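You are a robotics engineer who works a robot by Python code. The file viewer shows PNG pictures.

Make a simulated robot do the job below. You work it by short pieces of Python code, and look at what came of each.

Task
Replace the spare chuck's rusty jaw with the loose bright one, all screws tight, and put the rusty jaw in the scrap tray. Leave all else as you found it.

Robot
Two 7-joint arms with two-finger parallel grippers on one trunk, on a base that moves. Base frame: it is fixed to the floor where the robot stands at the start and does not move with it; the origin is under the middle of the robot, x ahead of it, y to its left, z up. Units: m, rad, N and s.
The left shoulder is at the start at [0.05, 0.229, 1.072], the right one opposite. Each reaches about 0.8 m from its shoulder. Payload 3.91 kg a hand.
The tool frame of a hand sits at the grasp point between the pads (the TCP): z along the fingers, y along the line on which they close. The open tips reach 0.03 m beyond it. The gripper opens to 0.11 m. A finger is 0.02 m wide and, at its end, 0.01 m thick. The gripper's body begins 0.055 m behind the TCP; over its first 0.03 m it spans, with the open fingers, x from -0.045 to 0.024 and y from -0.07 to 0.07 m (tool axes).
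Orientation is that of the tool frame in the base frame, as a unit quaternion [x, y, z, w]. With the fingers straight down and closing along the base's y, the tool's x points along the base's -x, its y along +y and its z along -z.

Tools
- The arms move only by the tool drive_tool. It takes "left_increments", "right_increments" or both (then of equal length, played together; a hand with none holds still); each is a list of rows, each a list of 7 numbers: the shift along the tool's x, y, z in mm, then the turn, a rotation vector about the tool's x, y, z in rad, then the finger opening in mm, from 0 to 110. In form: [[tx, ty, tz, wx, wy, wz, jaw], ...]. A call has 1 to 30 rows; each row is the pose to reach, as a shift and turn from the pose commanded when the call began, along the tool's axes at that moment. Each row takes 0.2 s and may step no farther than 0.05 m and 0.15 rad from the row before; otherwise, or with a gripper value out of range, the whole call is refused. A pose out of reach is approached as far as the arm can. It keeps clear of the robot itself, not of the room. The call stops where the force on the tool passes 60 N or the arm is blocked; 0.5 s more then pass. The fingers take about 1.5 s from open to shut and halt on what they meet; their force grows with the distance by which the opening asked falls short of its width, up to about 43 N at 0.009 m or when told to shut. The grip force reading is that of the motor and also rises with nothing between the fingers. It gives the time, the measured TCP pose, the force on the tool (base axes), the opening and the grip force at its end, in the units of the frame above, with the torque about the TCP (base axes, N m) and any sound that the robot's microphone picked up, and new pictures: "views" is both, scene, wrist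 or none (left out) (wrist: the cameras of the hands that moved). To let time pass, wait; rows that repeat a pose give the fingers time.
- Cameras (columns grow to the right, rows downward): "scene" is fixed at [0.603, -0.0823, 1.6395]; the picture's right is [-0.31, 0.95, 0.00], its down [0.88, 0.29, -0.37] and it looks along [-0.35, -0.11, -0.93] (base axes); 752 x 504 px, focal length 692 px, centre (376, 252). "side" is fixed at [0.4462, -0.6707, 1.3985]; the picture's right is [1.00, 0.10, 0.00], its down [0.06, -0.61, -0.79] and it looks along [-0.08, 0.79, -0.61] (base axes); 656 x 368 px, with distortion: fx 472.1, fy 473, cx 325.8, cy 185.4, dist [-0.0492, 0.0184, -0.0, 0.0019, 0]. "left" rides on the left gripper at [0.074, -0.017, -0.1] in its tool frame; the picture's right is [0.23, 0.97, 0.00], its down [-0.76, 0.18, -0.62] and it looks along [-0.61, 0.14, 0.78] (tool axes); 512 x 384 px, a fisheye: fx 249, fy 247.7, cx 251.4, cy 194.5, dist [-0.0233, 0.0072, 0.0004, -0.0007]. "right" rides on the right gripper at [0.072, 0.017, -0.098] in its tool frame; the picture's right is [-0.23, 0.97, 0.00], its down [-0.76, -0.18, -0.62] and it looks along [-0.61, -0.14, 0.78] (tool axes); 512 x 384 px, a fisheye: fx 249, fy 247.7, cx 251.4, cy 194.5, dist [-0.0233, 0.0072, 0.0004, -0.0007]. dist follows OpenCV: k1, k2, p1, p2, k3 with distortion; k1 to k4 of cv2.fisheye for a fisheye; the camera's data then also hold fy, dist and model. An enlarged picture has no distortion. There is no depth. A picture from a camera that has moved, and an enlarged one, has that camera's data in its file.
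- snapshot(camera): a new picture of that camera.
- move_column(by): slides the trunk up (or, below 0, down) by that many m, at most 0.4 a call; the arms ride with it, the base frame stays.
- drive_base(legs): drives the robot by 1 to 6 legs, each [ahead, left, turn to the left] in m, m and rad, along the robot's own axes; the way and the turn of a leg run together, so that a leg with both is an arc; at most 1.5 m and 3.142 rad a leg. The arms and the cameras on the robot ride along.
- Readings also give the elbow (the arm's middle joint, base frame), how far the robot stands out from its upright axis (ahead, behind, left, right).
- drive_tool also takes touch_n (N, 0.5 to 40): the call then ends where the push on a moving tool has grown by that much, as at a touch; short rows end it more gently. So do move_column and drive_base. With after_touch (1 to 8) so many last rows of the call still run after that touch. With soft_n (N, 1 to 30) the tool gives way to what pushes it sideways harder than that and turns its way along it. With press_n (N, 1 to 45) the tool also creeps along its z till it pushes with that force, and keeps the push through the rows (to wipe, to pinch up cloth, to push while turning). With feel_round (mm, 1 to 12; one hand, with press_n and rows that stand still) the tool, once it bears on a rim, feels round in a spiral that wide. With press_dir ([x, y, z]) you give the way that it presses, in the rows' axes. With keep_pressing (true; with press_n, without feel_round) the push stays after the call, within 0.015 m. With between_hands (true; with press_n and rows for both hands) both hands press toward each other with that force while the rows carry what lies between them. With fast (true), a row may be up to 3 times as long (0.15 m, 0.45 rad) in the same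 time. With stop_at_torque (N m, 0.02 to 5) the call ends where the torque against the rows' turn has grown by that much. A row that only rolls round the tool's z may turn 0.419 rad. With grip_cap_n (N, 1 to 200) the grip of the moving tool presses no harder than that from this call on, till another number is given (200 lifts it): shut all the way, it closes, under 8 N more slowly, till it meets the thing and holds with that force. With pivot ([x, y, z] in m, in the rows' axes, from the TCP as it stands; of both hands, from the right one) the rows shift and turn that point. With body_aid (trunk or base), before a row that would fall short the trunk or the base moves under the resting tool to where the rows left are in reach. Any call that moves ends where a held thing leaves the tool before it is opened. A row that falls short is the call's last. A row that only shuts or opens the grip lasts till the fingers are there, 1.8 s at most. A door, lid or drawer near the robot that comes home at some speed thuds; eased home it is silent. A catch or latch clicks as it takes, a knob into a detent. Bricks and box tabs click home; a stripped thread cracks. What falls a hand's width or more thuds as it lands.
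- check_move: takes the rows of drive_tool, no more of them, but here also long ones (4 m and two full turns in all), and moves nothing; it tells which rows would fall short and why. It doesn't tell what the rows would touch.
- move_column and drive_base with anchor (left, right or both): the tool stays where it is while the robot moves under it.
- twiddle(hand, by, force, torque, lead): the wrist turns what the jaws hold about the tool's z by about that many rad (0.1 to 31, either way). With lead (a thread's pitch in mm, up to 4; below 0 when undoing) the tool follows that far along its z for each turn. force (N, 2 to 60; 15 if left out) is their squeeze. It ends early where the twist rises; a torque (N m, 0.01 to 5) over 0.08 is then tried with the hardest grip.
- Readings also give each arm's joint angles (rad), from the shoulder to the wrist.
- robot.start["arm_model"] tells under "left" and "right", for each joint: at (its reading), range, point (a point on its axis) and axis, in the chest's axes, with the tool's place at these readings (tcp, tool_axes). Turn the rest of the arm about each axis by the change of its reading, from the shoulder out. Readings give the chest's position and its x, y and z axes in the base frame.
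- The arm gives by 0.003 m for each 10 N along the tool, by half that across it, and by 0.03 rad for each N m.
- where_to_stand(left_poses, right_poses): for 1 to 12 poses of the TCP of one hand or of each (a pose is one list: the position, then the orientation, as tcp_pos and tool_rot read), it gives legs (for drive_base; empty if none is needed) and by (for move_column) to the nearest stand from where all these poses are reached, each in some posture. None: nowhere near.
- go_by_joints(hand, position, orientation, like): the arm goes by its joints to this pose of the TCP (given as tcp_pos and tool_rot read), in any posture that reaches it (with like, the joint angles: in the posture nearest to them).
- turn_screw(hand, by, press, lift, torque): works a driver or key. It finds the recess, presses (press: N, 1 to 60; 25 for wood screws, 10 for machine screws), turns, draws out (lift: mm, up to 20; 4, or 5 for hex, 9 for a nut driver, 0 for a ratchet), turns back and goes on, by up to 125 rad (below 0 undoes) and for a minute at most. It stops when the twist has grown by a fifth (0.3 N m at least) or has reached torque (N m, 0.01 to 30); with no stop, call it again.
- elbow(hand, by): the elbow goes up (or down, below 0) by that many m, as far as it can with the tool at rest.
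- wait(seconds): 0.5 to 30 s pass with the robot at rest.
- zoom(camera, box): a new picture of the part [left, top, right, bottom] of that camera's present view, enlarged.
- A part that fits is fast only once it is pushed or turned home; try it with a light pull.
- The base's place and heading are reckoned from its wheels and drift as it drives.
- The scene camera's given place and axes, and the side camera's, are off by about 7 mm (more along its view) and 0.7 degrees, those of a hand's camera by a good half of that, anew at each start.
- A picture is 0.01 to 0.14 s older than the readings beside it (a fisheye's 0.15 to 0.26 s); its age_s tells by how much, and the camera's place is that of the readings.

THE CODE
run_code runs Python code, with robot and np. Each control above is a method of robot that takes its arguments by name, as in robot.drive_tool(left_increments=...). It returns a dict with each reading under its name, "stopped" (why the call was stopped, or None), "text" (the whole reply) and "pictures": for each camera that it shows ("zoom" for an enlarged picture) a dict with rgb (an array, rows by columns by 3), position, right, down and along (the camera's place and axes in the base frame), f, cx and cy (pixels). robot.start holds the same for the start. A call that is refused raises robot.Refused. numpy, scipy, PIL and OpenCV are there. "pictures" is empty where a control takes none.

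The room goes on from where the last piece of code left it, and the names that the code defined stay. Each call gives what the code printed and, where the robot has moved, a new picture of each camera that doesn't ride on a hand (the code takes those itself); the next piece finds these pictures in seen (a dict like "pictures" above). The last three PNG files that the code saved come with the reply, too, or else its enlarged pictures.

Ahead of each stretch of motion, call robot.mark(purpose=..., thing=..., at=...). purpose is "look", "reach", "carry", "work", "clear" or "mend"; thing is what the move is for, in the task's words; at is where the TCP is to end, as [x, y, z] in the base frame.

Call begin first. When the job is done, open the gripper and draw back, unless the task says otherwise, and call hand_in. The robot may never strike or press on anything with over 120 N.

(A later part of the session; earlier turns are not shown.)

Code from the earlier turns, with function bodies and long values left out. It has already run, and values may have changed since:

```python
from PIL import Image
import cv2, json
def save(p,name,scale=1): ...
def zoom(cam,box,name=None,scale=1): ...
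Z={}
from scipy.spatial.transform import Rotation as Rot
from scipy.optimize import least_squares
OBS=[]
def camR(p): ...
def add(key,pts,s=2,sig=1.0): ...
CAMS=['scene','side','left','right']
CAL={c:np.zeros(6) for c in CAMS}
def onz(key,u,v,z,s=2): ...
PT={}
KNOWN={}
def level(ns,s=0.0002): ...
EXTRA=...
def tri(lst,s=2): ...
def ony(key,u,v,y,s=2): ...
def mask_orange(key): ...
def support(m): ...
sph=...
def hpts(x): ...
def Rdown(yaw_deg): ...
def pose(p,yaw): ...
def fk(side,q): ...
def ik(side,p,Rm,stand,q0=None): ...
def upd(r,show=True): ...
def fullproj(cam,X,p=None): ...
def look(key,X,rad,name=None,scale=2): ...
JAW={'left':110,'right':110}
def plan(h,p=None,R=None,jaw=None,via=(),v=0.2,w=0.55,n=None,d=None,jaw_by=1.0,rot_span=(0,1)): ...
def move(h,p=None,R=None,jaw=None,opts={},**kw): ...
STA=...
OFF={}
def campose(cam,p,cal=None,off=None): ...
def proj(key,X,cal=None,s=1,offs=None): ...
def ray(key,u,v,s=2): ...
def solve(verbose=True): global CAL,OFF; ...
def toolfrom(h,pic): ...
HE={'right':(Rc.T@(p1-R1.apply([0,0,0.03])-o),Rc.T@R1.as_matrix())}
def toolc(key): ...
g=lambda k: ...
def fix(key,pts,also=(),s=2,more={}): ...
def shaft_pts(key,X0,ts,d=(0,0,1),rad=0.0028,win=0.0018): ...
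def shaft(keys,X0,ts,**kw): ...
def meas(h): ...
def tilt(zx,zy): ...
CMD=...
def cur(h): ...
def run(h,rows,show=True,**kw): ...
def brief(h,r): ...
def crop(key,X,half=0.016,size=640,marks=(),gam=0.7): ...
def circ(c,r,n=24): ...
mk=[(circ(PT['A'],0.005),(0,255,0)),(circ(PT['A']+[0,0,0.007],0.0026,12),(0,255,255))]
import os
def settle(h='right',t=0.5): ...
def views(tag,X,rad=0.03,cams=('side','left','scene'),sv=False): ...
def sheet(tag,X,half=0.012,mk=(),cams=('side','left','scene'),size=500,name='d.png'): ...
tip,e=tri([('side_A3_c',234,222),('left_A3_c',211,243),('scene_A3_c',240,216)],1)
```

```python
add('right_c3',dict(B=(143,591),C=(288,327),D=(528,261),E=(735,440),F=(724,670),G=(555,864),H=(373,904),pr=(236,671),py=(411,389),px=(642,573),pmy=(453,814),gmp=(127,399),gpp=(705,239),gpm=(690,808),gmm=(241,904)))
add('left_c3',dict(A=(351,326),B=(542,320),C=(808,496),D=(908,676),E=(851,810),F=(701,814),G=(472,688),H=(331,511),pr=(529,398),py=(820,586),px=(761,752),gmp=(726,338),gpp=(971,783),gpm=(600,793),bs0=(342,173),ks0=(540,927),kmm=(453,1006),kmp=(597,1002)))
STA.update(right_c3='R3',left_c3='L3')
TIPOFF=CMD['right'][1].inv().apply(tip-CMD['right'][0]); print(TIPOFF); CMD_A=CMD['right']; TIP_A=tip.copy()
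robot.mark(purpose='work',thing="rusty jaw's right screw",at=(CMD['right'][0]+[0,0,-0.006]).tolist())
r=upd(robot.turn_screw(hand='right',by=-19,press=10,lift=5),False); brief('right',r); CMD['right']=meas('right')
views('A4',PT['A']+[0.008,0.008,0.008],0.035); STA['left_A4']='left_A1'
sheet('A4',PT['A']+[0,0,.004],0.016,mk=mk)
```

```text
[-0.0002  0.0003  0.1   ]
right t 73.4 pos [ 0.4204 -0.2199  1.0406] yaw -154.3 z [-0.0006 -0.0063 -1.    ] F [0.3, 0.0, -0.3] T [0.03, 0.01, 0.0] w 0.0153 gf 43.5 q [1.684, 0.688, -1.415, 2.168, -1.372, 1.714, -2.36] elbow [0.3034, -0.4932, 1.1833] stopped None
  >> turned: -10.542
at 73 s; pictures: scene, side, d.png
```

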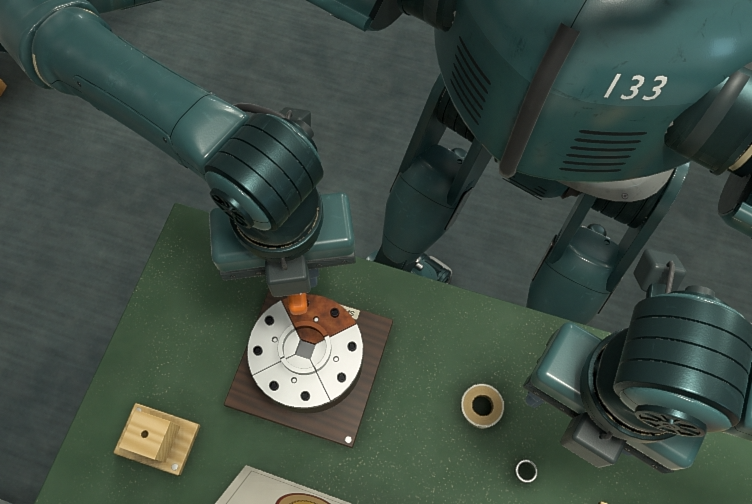

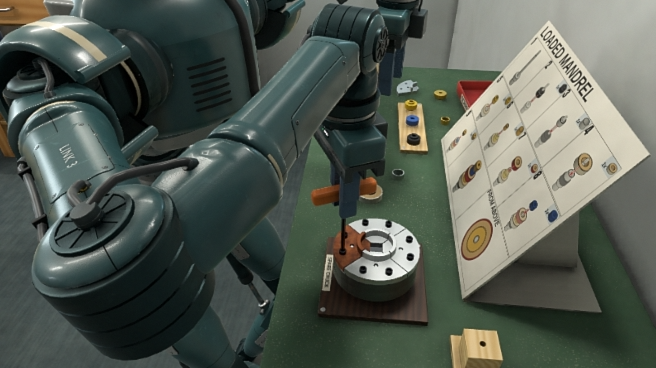

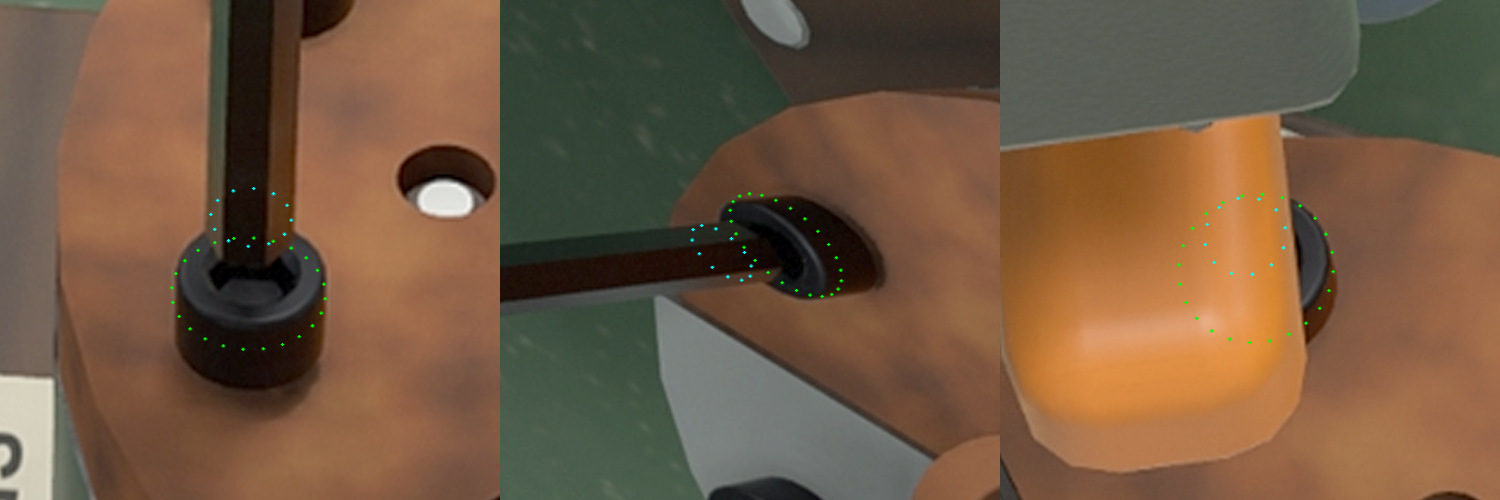

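```python
p,R=cur('right'); tipn=p+R.apply(TIPOFF); print(tipn)
tgt=PT['B']+[0,0,0.0065]-Rdown(90).apply(TIPOFF)
robot.mark(purpose='carry',thing='hex key',at=tgt.tolist())
move('right',tgt,Rdown(90),via=[p+[0,0.001,0.005]],w=0.9,rot_span=(0.05,1))
settle()
views('B1',PT['B']+[0.008,-0.008,0.008],0.035); STA['left_B1']='left_A1'
mkB=[(circ(PT['B'],0.005),(0,255,0)),(circ(PT['B']+[0,0,0.007],0.0026,12),(0,255,255))]
sheet('B1',PT['B']+[0,0,.004],mk=mkB)
```

```text
[ 0.4204 -0.2202  0.9406]
right t 77.3 pos [ 0.4195 -0.1883  1.0387] yaw 89.7 z [ 0.      0.0028 -1.    ] F [0.1, -0.1, -0.3] T [0.0, 0.01, 0.01] w 0.0153 gf 43.2 q [1.817, 0.592, -1.552, 2.147, -1.314, 1.588, -0.278] elbow [0.3184, -0.4702, 1.2203] stopped None
  >> right joints allow a turn about the tool's z of: [4.014, -2.793]
  cmd [ 0.4204 -0.187   1.0411]
right t 77.8 pos [ 0.4195 -0.1884  1.0388] yaw 90.0 z [ 0.  0. -1.] F [0.4, -0.3, -0.3] T [-0.02, 0.01, 0.01] w 0.0153 gf 43.1 q [1.817, 0.592, -1.552, 2.147, -1.314, 1.59, -0.279] elbow [0.3184, -0.4702, 1.2203] stopped None
at 78 s; pictures: scene, side, d.png
```

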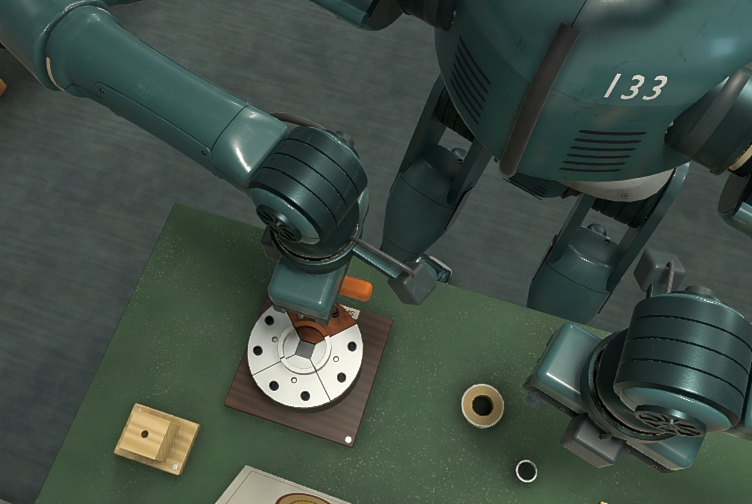

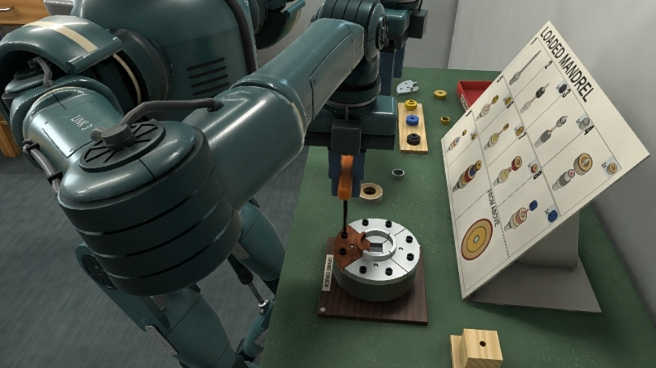

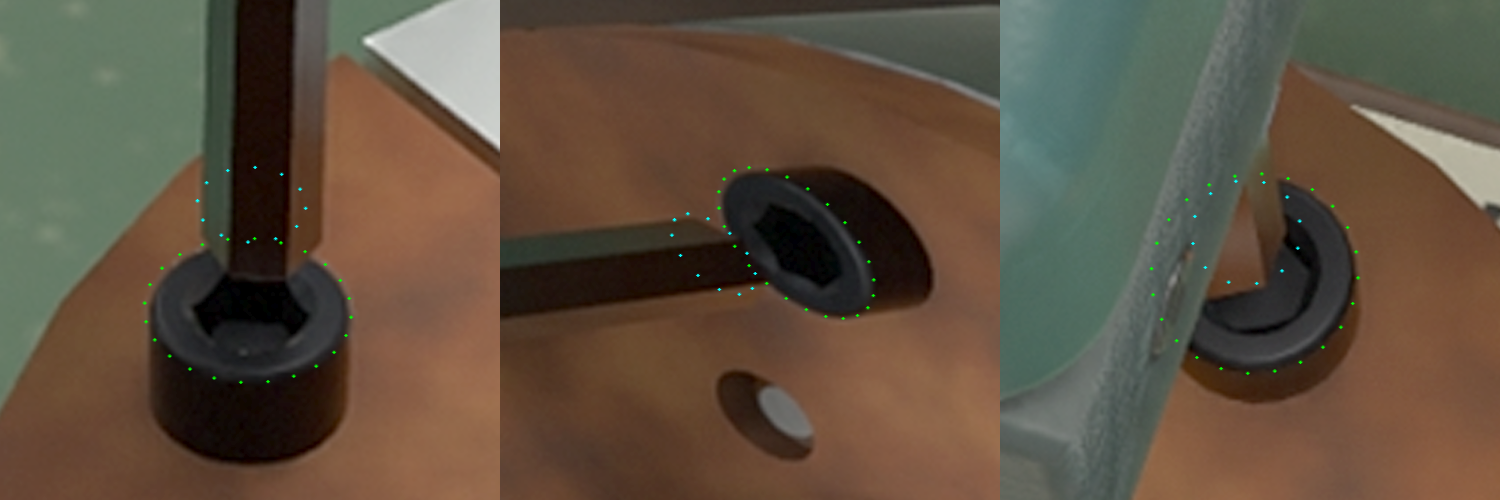

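```python
tip,e=tri([('side_B1_c',262,240),('left_B1_c',232,263)],1); print(tip,e,(tip-PT['B'])*1000)
robot.mark(purpose='work',thing="rusty jaw's left screw",at=(CMD['right'][0]+[0,0,-0.006]).tolist())
r=upd(robot.turn_screw(hand='right',by=-6.2,press=10,lift=5),False); brief('right',r); CMD['right']=meas('right')
views('B2',PT['B']+[0.008,-0.012,0.008],0.04); STA['left_B2']='left_A1'
sheet('B2',PT['B']+[0,-.017,.004],0.028,mk=mkB+mk[:1],size=660)
```

```text
[ 0.4213 -0.1879  0.94  ] [0.06 0.06] [ 0.643  -0.674   5.3618]
right t 129.3 pos [ 0.4192 -0.187   1.0349] yaw 123.4 z [ 0.0092  0.0087 -0.9999] F [0.3, -0.4, 0.1] T [0.0, -0.06, -0.01] w 0.0153 gf 43.0 q [1.648, 0.588, -1.393, 2.162, -1.4, 1.707, -0.829] elbow [0.3245, -0.4711, 1.1771] stopped None
  >> turned: -6.178
at 129 s; pictures: scene, side, d.png
```

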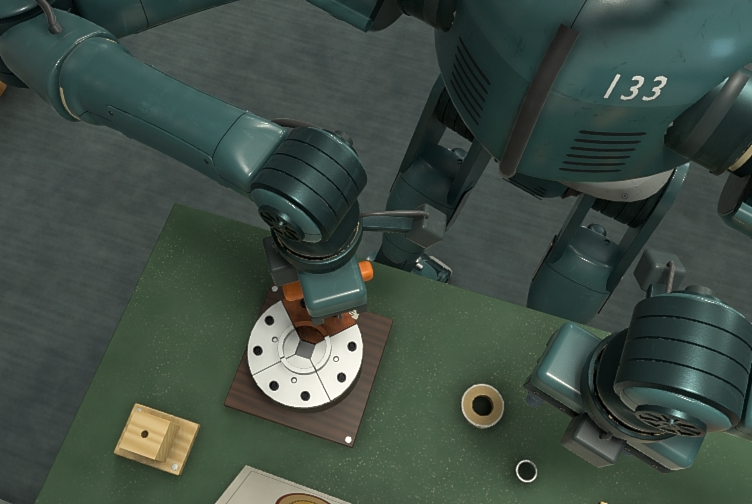

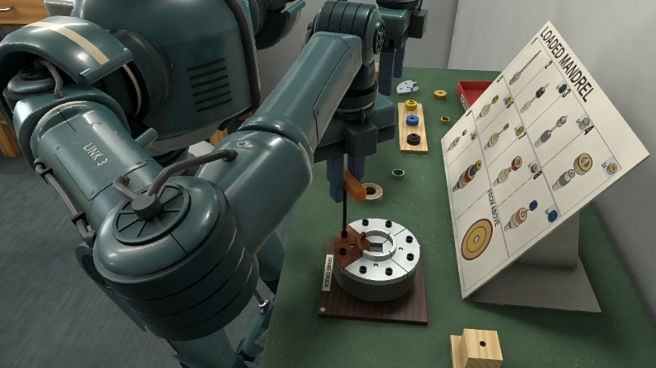

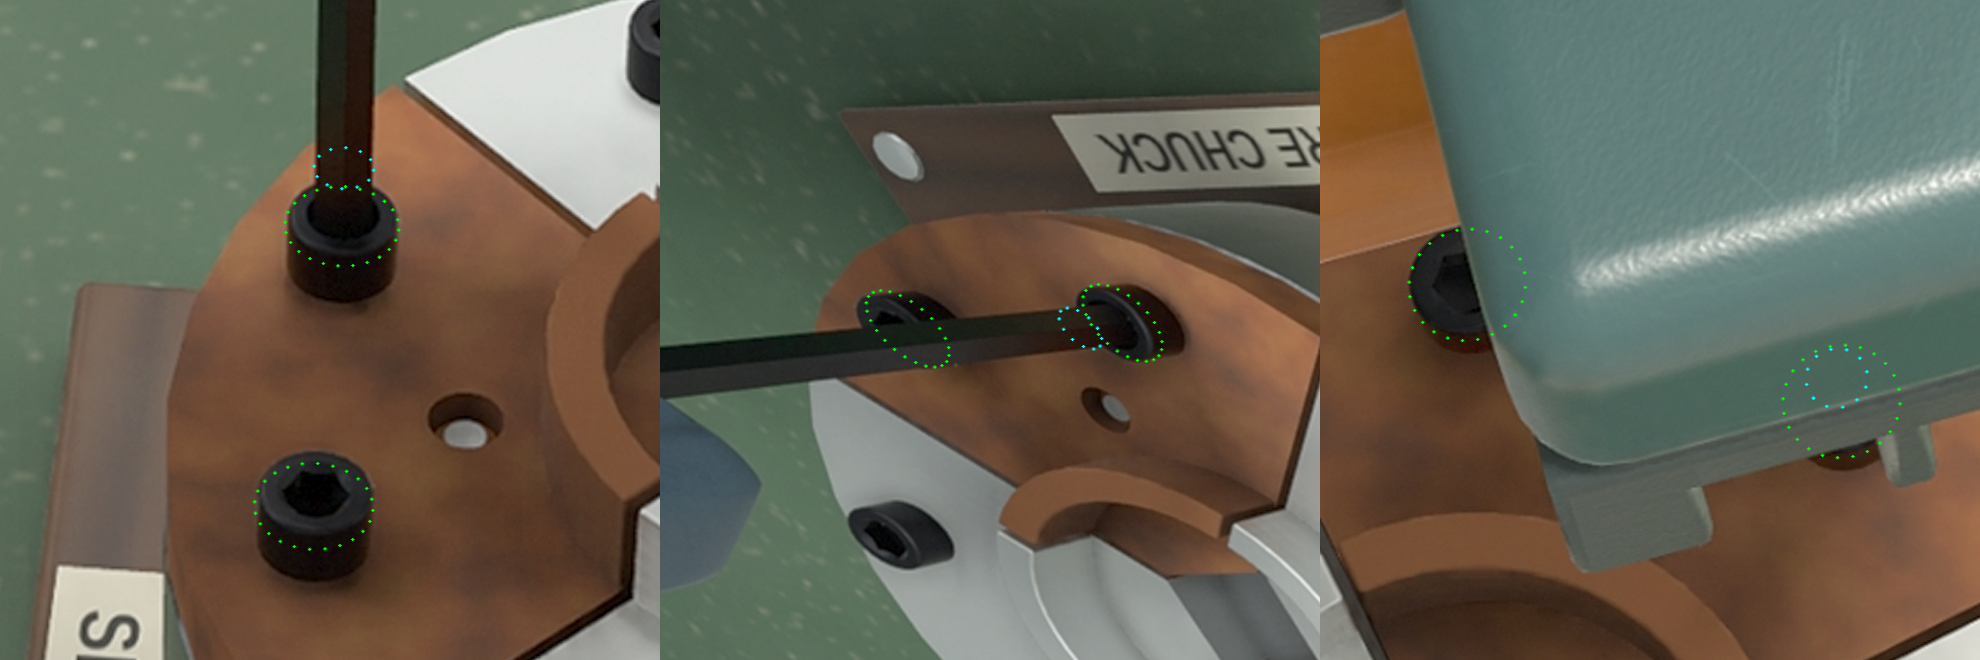

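```python
def both(rl,rr,dl=0,dr=0,**kw):
    rl=[[0,0,0,0,0,0,JAW['left']]]*dl+rl; rr=[[0,0,0,0,0,0,JAW['right']]]*dr+rr; n=max(len(rl),len(rr))
    rl=rl+[rl[-1]]*(n-len(rl)); rr=rr+[rr[-1]]*(n-len(rr))
    c=robot.check_move(left_increments=rl,right_increments=rr)['text']; print(n,c)
    if 'every row' not in c: return None
    r=upd(robot.drive_tool(left_increments=rl,right_increments=rr,**kw),False)
    for h,rows in(('left',rl),('right',rr)):
        JAW[h]=rows[-1][6]
        if r['stopped']: CMD[h]=meas(h)
        else:
            p0,R0=CMD[h]; CMD[h]=(p0+R0.apply(np.array(rows[-1][:3])/1000),R0*Rot.from_rotvec(rows[-1][3:6]))
        brief(h,r); print('  cmd',CMD[h][0])
    return r
p,R=cur('right')
rr=plan('right',(0.29,-0.40,1.045),Rdown(165),via=[p+[0,0,0.012],p+[0,-0.002,0.024]],v=0.13,rot_span=(0.1,1))
rl=plan('left',PT['B']+[0,0,0.03+0.014],Rdown(160),jaw=22,via=[PT['B']+[0.004,0.02,0.07]],v=0.13)
print(np.array(rr)[:4].round(2))
robot.mark(purpose='reach',thing="rusty jaw's left screw",at=(PT['B']+[0,0,0.026]).tolist())
r=both(rl,rr,dl=6)
settle('left')
views('B3',PT['B']+[0.008,-0.008,0.008],0.04,cams=('side','left','right'),sv=True)
```

```text
[[  0.01   0.07  -5.69   0.     0.    -0.     0.  ]
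 [ -1.33  -0.61 -23.67   0.     0.    -0.     0.  ]
 [ -7.32  -6.45 -24.08   0.     0.    -0.07   0.  ]
 [-16.26 -20.1  -24.08   0.     0.    -0.17   0.  ]]
17 every row is in reach
left t 133.1 pos [ 0.4226 -0.1879  0.9796] yaw 160.1 z [ 0.0027  0.0036 -1.    ] F [0.3, -0.2, 0.1] T [0.0, 0.02, 0.01] w 0.0216 gf 0.0 q [1.831, -0.007, -1.751, 1.733, -1.339, 1.36, -1.527] elbow [0.5132, 0.0876, 1.2264] stopped None
  >> left joints allow a turn about the tool's z of: [1.396, -5.061] | right joints allow a turn about the tool's z of: [5.236, -0.698]
  cmd [ 0.4207 -0.1872  0.9786]
right t 133.1 pos [ 0.2911 -0.4002  1.0476] yaw 164.7 z [-0.0053 -0.0094 -0.9999] F [-0.9, -1.2, 0.2] T [0.02, -0.01, 0.01] w 0.0153 gf 42.6 q [1.513, 1.567, -1.138, 2.433, -1.285, 1.82, -2.244] elbow [0.0456, -0.5572, 1.1574] stopped None
  >> left joints allow a turn about the tool's z of: [1.396, -5.061] | right joints allow a turn about the tool's z of: [5.236, -0.698]
  cmd [ 0.29  -0.4    1.045]
left t 133.6 pos [ 0.4225 -0.1877  0.9798] yaw 160.1 z [ 0.0027  0.0036 -1.    ] F [-0.2, 0.2, 0.3] T [0.05, -0.02, 0.0] w 0.0216 gf 0.1 q [1.831, -0.005, -1.751, 1.735, -1.339, 1.36, -1.527] elbow [0.5132, 0.0876, 1.2264] stopped None
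at 134 s; pictures: scene, side, a.png, b.png, c.png
```

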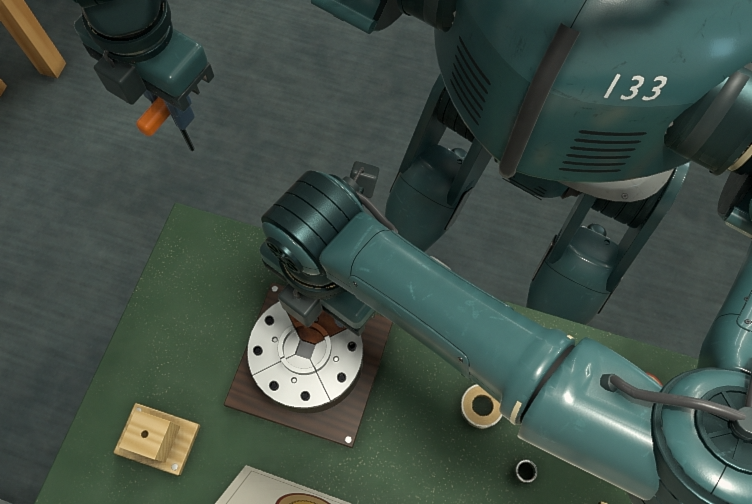

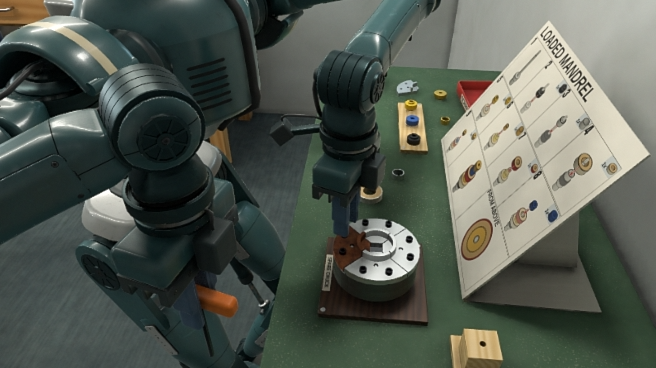

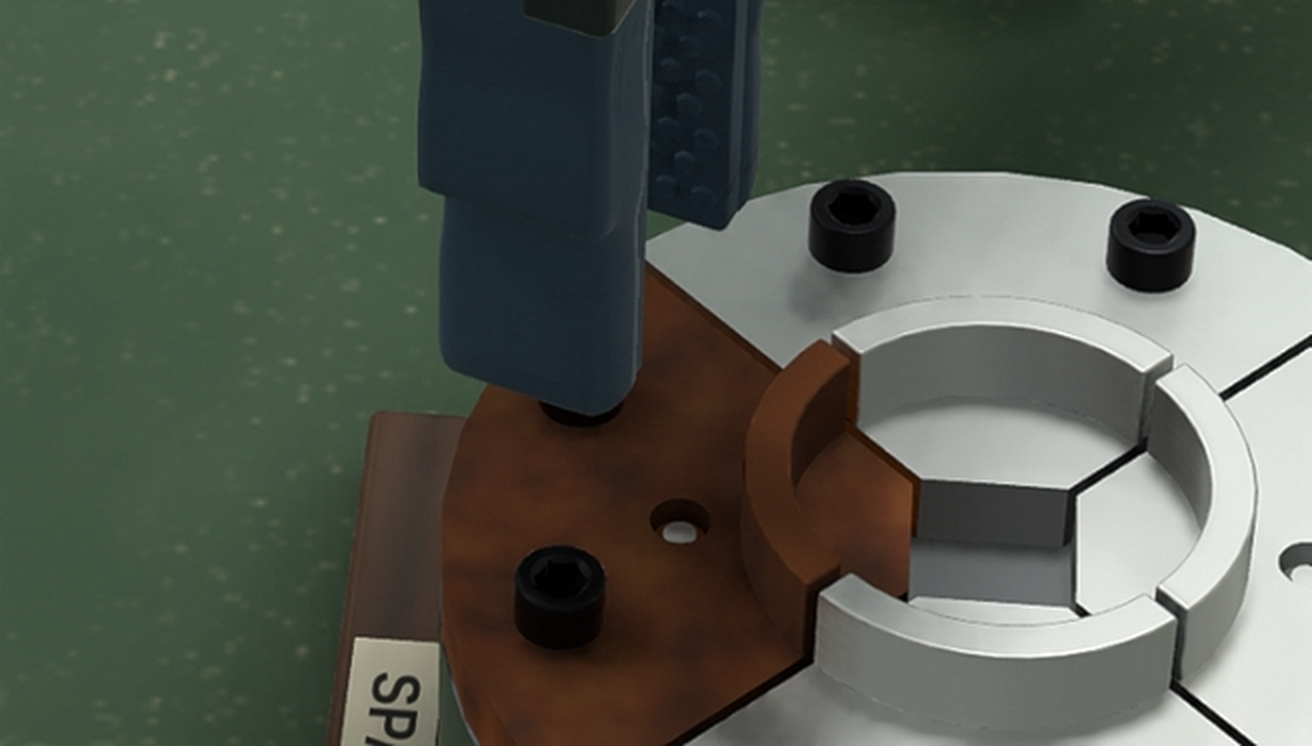

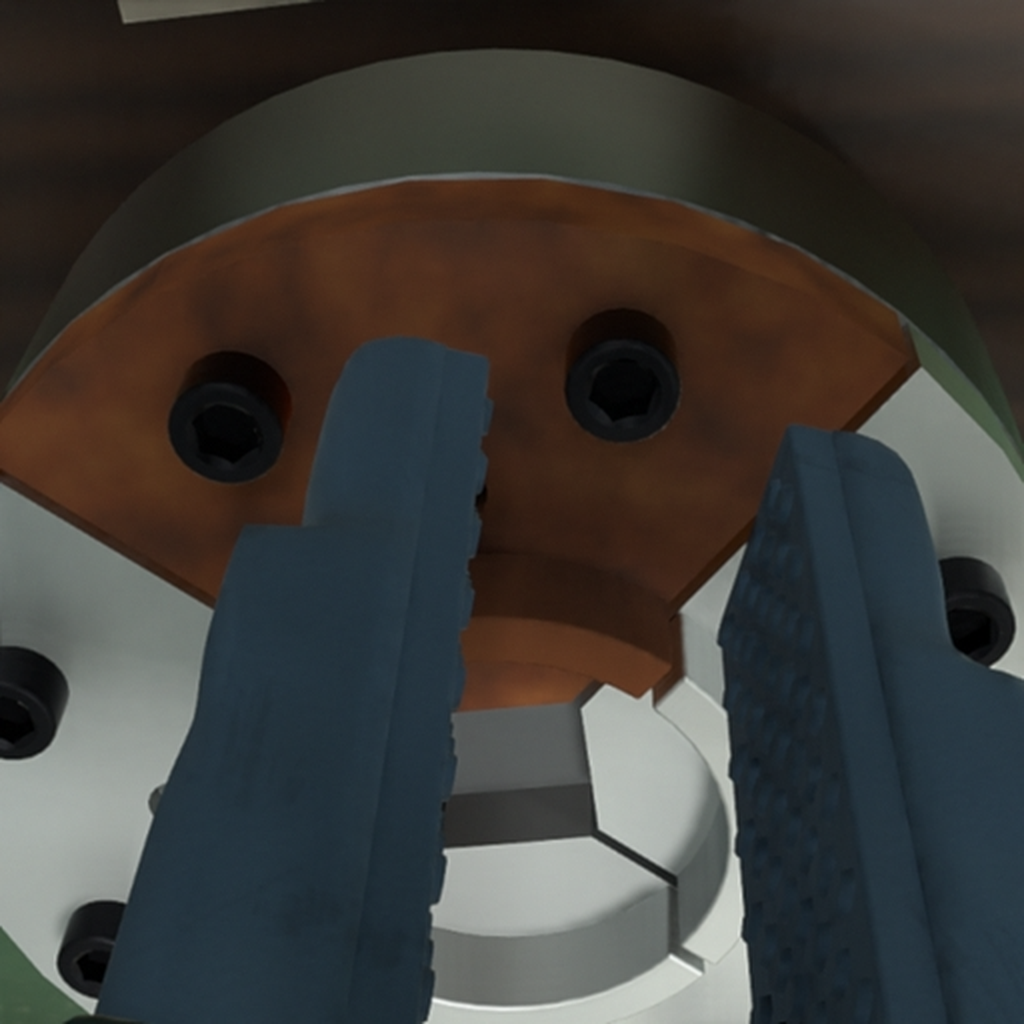

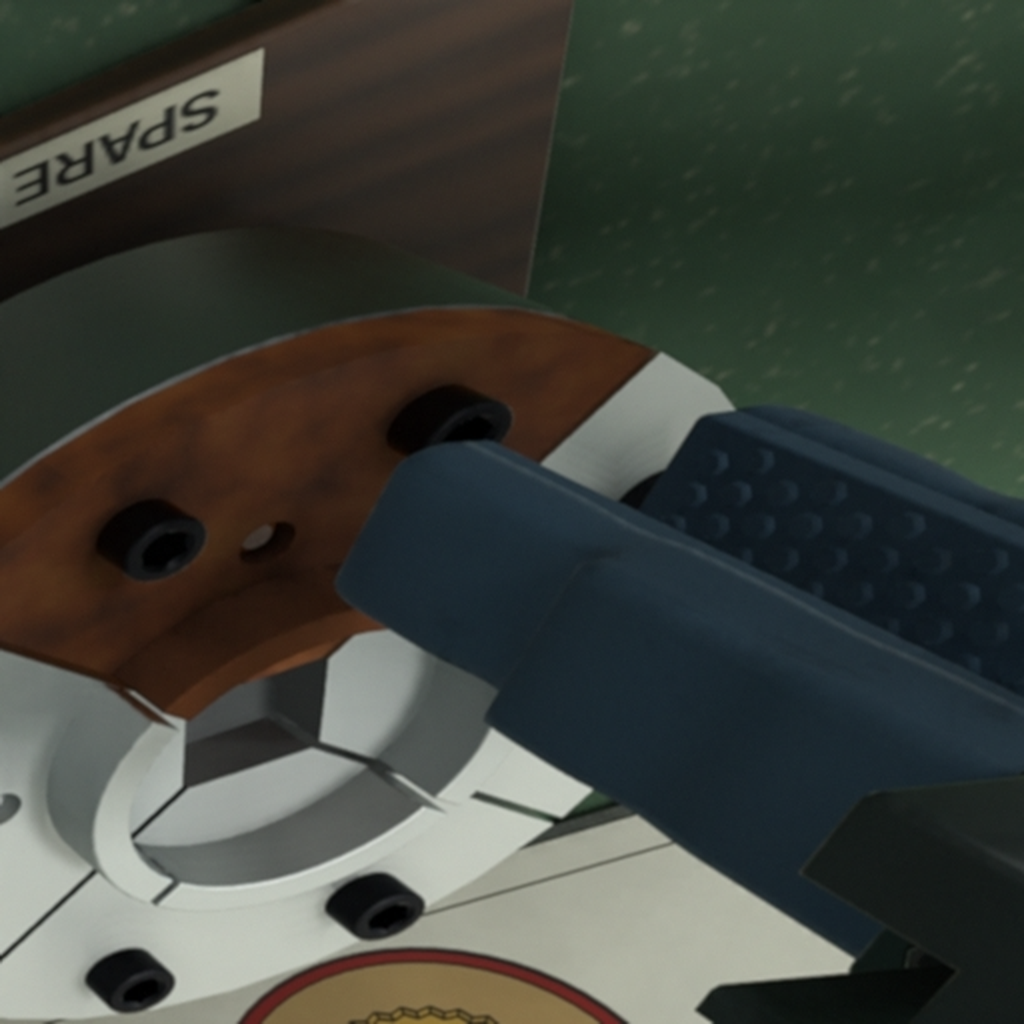

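```python
add('side_B3',dict(sqpp=(1070,491),npi=(920,478),rpo=(831,334),rpi=(860,353),rmo=(818,593),rmi=(854,573),A1=(560,578),lfmp=(725,230),pr=(680,521),C=(852,209),D=(1151,227)))
add('left_B3',dict(sqpp=(595,831),npo=(920,366),npi=(581,708),rpo=(684,677),rpi=(654,708),A1=(227,431),B1=(622,391),C=(975,629),lfpp=(788,425),lfmp=(718,637)),sig=1.5)
add('right_B3',dict(sqpp=(316,742),npo=(661,352),A1=(167,548),B1=(474,427),E=(391,915),F=(141,990),lfpp=(699,417),pr=(266,542),gpp=(558,819)),sig=1.5)
add('side_A1',dict(npo=(643,105),rpo=(866,201),rpi=(897,223),rmo=(851,487),rmi=(889,465),A=(564,485),pr=(697,408),nmo=(586,735),pmy=(1040,692),npi=(964,362),sqpp=(1134,375)))
add('scene_A1',dict(npo=(1485,726),rpo=(1062,899),rpi=(1001,928),rmo=(516,728),rmi=(543,782),A=(698,403),B=(1153,541),H=(166,659),pr=(873,649),pmy=(251,955)))
add('scene_chuck',dict(sqpp=(793,577),npi=(835,462),nmo=(566,121)))
add('right_c3',dict(sqpp=(481,557),npi=(374,580),npo=(127,396)))
add('left_c3',dict(npo=(729,340),rpo=(641,501),rpi=(640,519),rmo=(434,507),rmi=(464,523),npi=(667,543)))
for k in('left_B3','right_B3'): STA[k]=k
STA.update(right_k1='R2',right_c2='R2')
import inspect
def solve(verbose=True):
    global CAL,OFF
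    from collections import Counter
    cnt=Counter(o[2] for o in OBS)
    names=sorted(n for n in cnt if cnt[n]>1 or n in KNOWN)
    for n in names:
        if n not in PT: PT[n]=np.array(KNOWN[n][0]) if n in KNOWN else tri([(o[1],o[3],o[4]) for o in OBS if o[2]==n],1)[0]
    obs=[o for o in OBS if o[2] in names]; keys=sorted({o[1] for o in obs}); sts=sorted({STA[k] for k in keys if k in STA}); N=24+6*len(sts)
    grp={k:([names.index(o[2]) for o in obs if o[1]==k],np.array([[o[3],o[4]] for o in obs if o[1]==k]),np.array([o[5] for o in obs if o[1]==k])) for k in keys}
    sg={'scene':[.005,.005,.008,.009,.009,.009],'side':[.005,.005,.008,.009,.009,.009],'left':[.003,.003,.008,.005,.005,.005],'right':[.003,.003,.008,.005,.005,.005]}
    pri=lambda s:[.004,.004,.001,.002,.002,.008] if s in('L0','R0') else [.003]*3+[.008]*3 if s in('L1','R1','L2','R2') else [.001]*3+[.002]*3
    def f(x):
        cal={c:x[6*i:6*i+6] for i,c in enumerate(CAMS)}; offs={s:x[24+6*i:30+6*i] for i,s in enumerate(sts)}; X=x[N:].reshape(-1,3); r=[]
        for k,(ix,uv,s) in grp.items(): r.append(((proj(k,X[ix],cal,1,offs)-uv)/(0.6*s[:,None])).ravel())
        for c in CAMS: r.append(cal[c]/sg[c])
        for s in sts: r.append(offs[s]/pri(s))
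        P=dict(zip(names,X))
        for n,(v,s) in KNOWN.items():
            if n in P: r.append((P[n]-v)/s)
        for e in EXTRA: r.append(np.atleast_1d(e(P)))
        return np.concatenate(r)
    x0=np.concatenate([CAL[c] for c in CAMS]+[OFF.get(s,np.zeros(6)) for s in sts]+[PT[n] for n in names])
    res=least_squares(f,x0,x_scale=0.001,loss='soft_l1',f_scale=2,max_nfev=40)
    x=res.x; CAL={c:x[6*i:6*i+6] for i,c in enumerate(CAMS)}; OFF.update({s:x[24+6*i:30+6*i] for i,s in enumerate(sts)})
    sd=np.sqrt(np.diag(np.linalg.inv(res.jac.T@res.jac)))
    for i,n in enumerate(names): PT[n]=x[N+3*i:N+3+3*i]
    for c in CAMS: print(c,CAL[c])
    for s in sts: print(s,OFF[s])
    for k,(ix,uv,s) in grp.items(): print(k,np.sqrt(np.mean((proj(k,x[N:].reshape(-1,3)[ix])-uv)**2)).round(2),end='; ')
    print()
    for i,n in enumerate(names):
        if verbose is True or n in verbose: print(n,PT[n],(sd[N+3*i:N+3+3*i]*1000).round(1))
STA.update(right_f1='Rf',right_f2='Rf')
solve(list('ABCDEFGH')+['A1','B1','pr','px','py','pmy','kh','h1','h2','hp','lfpp','lfmp','npo','npi','nmo','rpo','rpi','rmo','rmi','sqpp'])
print(onz('left_B3',490,358,PT['lfpp'][2]))
```

```text
scene [-0.0013 -0.0003  0.0017 -0.0043  0.0035  0.0079]
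side [-0.0048 -0.0017 -0.002  -0.0056  0.0018  0.0011]
left [-0.0016 -0.0011  0.0051  0.0027  0.0044 -0.0039]
right [ 0.0016 -0.0002 -0.0117 -0.003  -0.0063  0.0006]
L0 [-0.0014 -0.0014 -0.0002  0.0001  0.0013 -0.0013]
L1 [-0.0021  0.0028  0.0005 -0.002   0.0018  0.0027]
L2 [-0.0002 -0.0006  0.0003  0.0006  0.0015  0.0023]
L3 [-0.0002 -0.0003  0.0007 -0.0002 -0.0003  0.001 ]
R0 [-0.0004 -0.0006  0.0002 -0.0003 -0.0005 -0.0008]
R1 [ 0.0016  0.002   0.0011 -0.0029  0.002   0.0006]
R2 [ 0.0001  0.0002 -0.0001  0.0056  0.003   0.0047]
R3 [ 0.0002  0.0001 -0.0003 -0.     -0.0001 -0.0003]
Rf [-0.0001  0.0009 -0.0002  0.0006  0.0005  0.0007]
left_B3 [ 0.0005 -0.     -0.0008  0.     -0.0007 -0.0004]
right_B3 [ 0.0007 -0.0003  0.0003  0.0002 -0.0008 -0.0013]
left_B3 1.12; left_c1 0.25; left_c2 0.3; left_c3 0.55; left_chuck 0.37; left_jaw 0.18; left_key 0.33; left_tray 0.37; right_B3 0.89; right_c1 0.34; right_c2 0.62; right_c3 0.53; right_chuck 0.49; right_f1 0.26; right_f2 0.41; right_k1 0.48; right_tray 0.33; scene_A1 0.52; scene_chuck 0.36; scene_f 0.38; scene_key 0.31; side_A1 0.36; side_B3 0.45; side_chuck 0.4; side_jaw 0.2; side_k1 0.22; side_key 0.26; 
A [ 0.4209 -0.2209  0.9351] [0.6 0.6 0.6]
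A1 [ 0.4208 -0.2206  0.9365] [0.6 0.6 0.6]
B [ 0.4209 -0.187   0.9352] [0.6 0.6 0.6]
B1 [ 0.4203 -0.187   0.9372] [0.7 0.6 0.7]
C [ 0.4498 -0.1581  0.9349] [0.6 0.6 0.6]
D [ 0.4836 -0.1582  0.935 ] [0.6 0.6 0.6]
E [ 0.5125 -0.1871  0.935 ] [0.5 0.5 0.6]
F [ 0.5124 -0.221   0.935 ] [0.4 0.5 0.6]
G [ 0.4835 -0.2498  0.9349] [0.4 0.5 0.6]
H [ 0.4496 -0.2499  0.9349] [0.5 0.5 0.6]
h1 [0.5245 0.408  0.8695] [1.8 2.8 2. ]
h2 [0.5378 0.4391 0.8695] [1.9 3.  2. ]
hp [0.5421 0.4188 0.8695] [1.8 2.9 2. ]
kh [ 0.5959 -0.3336  0.9108] [0.4 0.4 0.6]
lfmp [ 0.4359 -0.181   0.9515] [0.6 0.6 0.6]
lfpp [ 0.4179 -0.1743  0.9504] [0.7 0.7 0.7]
nmo [ 0.4248 -0.2467  0.9291] [0.5 0.6 0.6]
npi [ 0.4585 -0.1953  0.9297] [0.5 0.6 0.6]
npo [ 0.4251 -0.1613  0.9295] [0.6 0.7 0.6]
pmy [ 0.4667 -0.2379  0.9297] [0.5 0.5 0.6]
pr [ 0.4328 -0.204   0.9296] [0.6 0.6 0.6]
px [ 0.5006 -0.2041  0.9296] [0.5 0.5 0.6]
py [ 0.4668 -0.1702  0.9297] [0.6 0.6 0.6]
rmi [ 0.4514 -0.2207  0.9404] [0.5 0.5 0.6]
rmo [ 0.4481 -0.2238  0.9403] [0.5 0.5 0.6]
rpi [ 0.4513 -0.1873  0.9402] [0.6 0.6 0.6]
rpo [ 0.4481 -0.1842  0.94  ] [0.6 0.6 0.6]
sqpp [ 0.4751 -0.1955  0.9296] [0.5 0.5 0.6]
[ 0.4097 -0.1958  0.9504]
at 134 s; pictures: none, as the robot has not moved
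```

```python
R1=meas('left')[1]; tipc=np.array([0.423,-0.1884,0.9506])
o,Rc=campose('left',Z['left_B3'],None,OFF['left_B3']); HE['left']=(Rc.T@(tipc-R1.apply([0,0,0.03])-o),Rc.T@R1.as_matrix())
CMD['left']=(tipc+[0,0,0.03],CMD['left'][1])
ZJ=0.9296
tgt=np.array([0.4209,-0.187,ZJ+0.0017+0.03])
robot.mark(purpose='reach',thing="rusty jaw's left screw",at=tgt.tolist())
move('left',tgt,jaw=18,v=0.03,opts=dict(touch_n=5))
settle('left')
views('B4',PT['B']+[0.008,-0.008,0.003],0.04,cams=('side','left','right'),sv=True)
```

```text
left t 135.0 pos [ 0.4184 -0.1868  0.9607] yaw 160.1 z [ 0.0023  0.0016 -1.    ] F [-0.5, -0.2, 0.6] T [-0.01, -0.03, 0.03] w 0.0187 gf 0.0 q [1.801, -0.012, -1.784, 1.751, -1.377, 1.326, -1.506] elbow [0.5183, 0.0869, 1.2188] stopped None
  >> left joints allow a turn about the tool's z of: [1.396, -4.887]
  cmd [ 0.4209 -0.187   0.9613]
left t 135.5 pos [ 0.4185 -0.1869  0.9608] yaw 160.1 z [ 0.0023  0.0016 -1.    ] F [-0.8, -1.2, 0.9] T [0.02, 0.0, -0.02] w 0.0187 gf 0.0 q [1.801, -0.012, -1.784, 1.749, -1.377, 1.326, -1.508] elbow [0.5183, 0.0869, 1.2188] stopped None
at 136 s; pictures: scene, side, a.png, b.png, c.png
```

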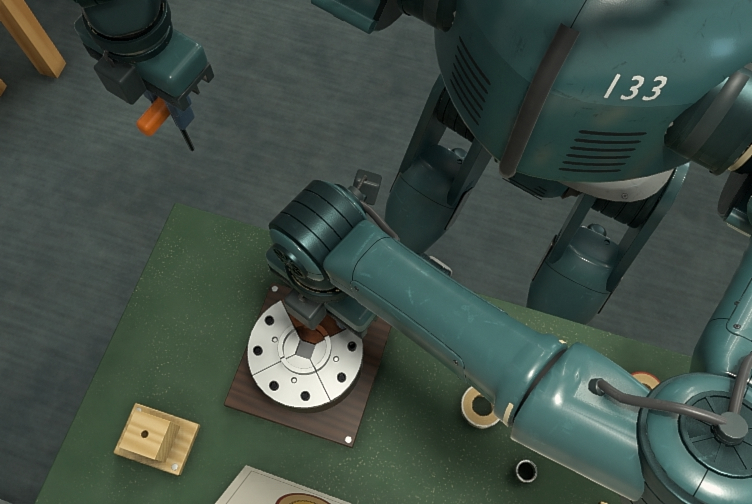

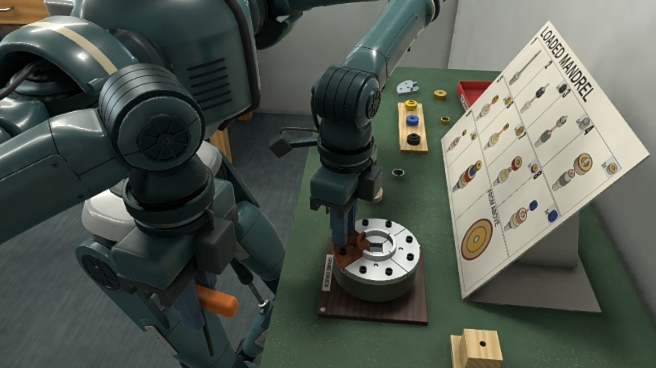

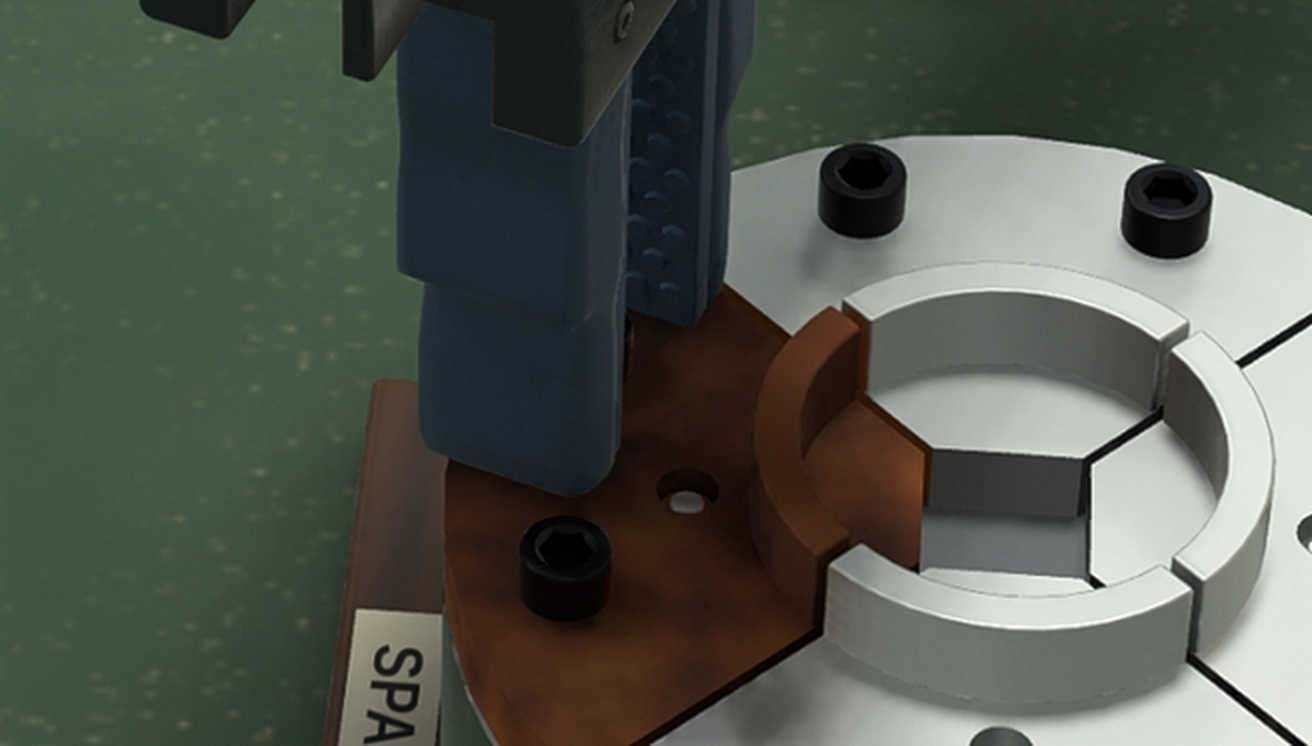

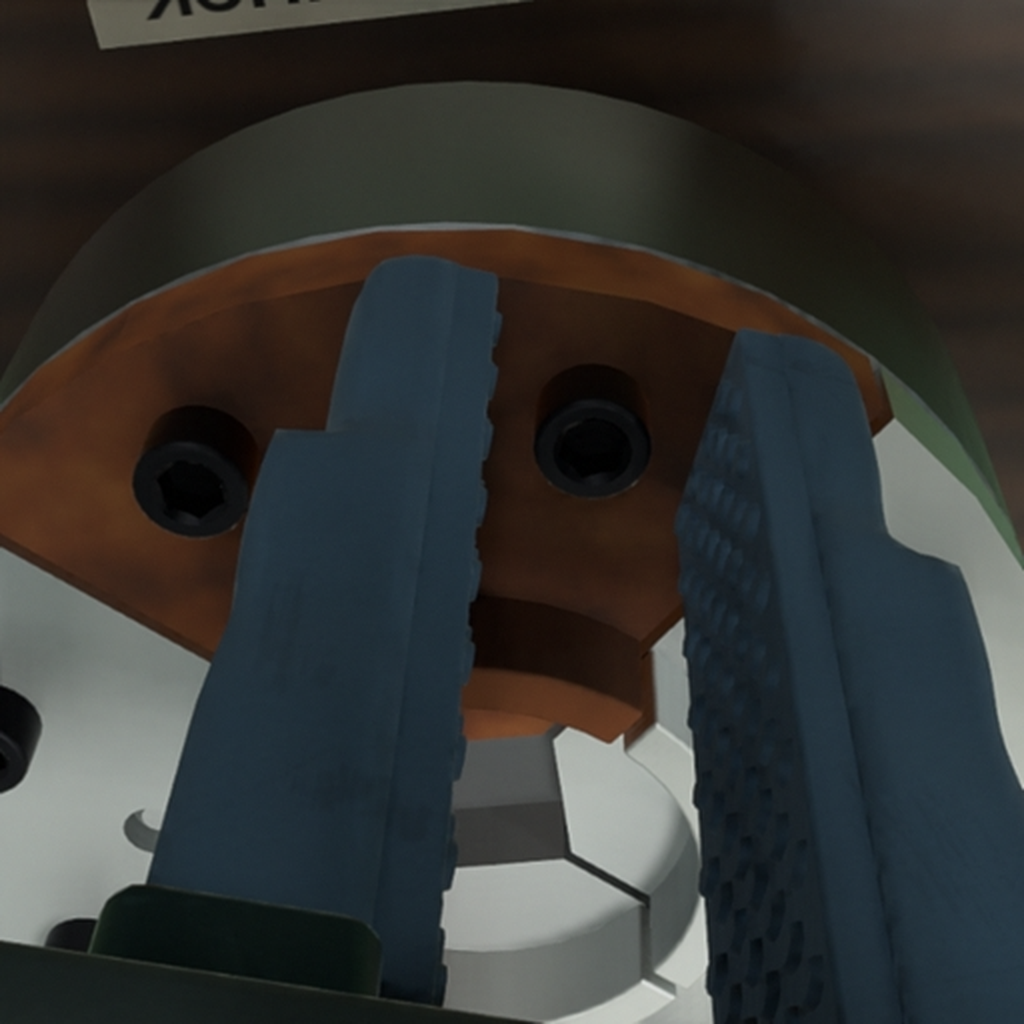

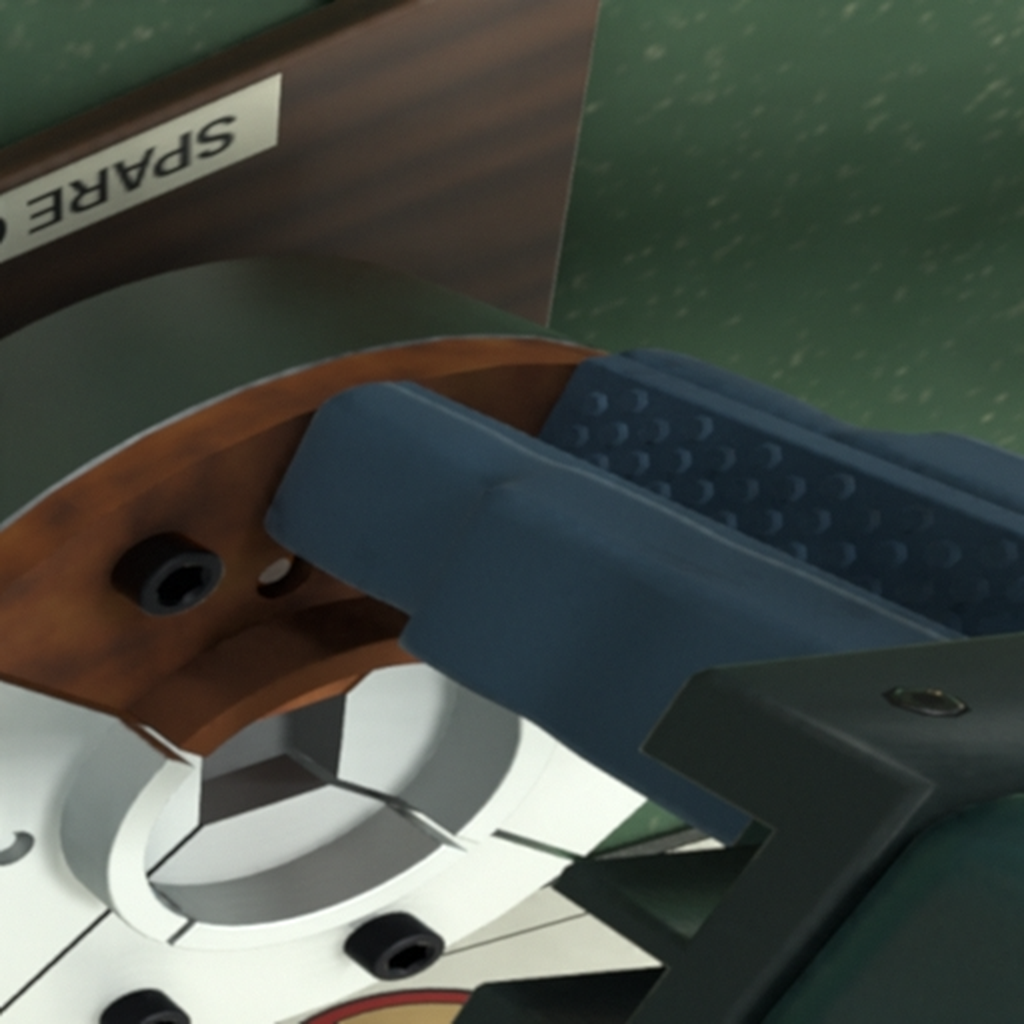

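```python
PT['B1']=np.array([0.4209,-0.187,0.9363])
fix('left_B4',dict(A1=(190,487),B1=(592,448),npo=(895,418),npi=(553,740),sqpp=(567,853),rpo=(660,723),rpi=(627,750)))
pc,Rc=toolc('left_B4'); tc=pc+Rc.apply([0,0,0.03]); print(tc, tri([('left_B4',675,522),('side_B4',694,326)]), pc+Rc.apply([-0.01,0.0097,0.03]))
```

```text
fix left_B4 [-0.0012  0.0008 -0.0015 -0.0001 -0.0008  0.001 ] res [ 0.9  0.2  0.2 -0.3  0.1 -0.8 -0.8 -0.1  1.   1.2 -1.4 -0.9 -0.1  0.7]
[ 0.4202 -0.187   0.9309] (array([ 0.4324, -0.1809,  0.9316]), array([0.02, 0.02])) [ 0.4329 -0.1813  0.9309]
at 136 s; pictures: none, as the robot has not moved
```

```python
robot.mark(purpose='work',thing="rusty jaw's left screw",at=[0.4209,-0.187,0.966])
r=upd(robot.twiddle(hand='left',by=-31,force=15,lead=-1.0),False); brief('left',r)
views('B5',PT['B']+[0.008,-0.008,0.003],0.04,cams=('side','left','right'),sv=True)
```

```text
left t 175.3 pos [ 0.4203 -0.1851  0.9665] yaw 59.7 z [ 0.0067 -0.0077 -0.9999] F [-0.3, -0.3, -0.4] T [0.01, -0.02, -0.02] w 0.0087 gf 19.4 q [1.868, -0.014, -1.824, 1.761, -1.323, 1.269, 3.011] elbow [0.5112, 0.0877, 1.2399] stopped it has come off its thread and is still held
  >> fingers rolled: -20.246 | strokes: 7 | stopped: it has come off its thread and is still held
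at 175 s; pictures: scene, side, a.png, b.png, c.png
```

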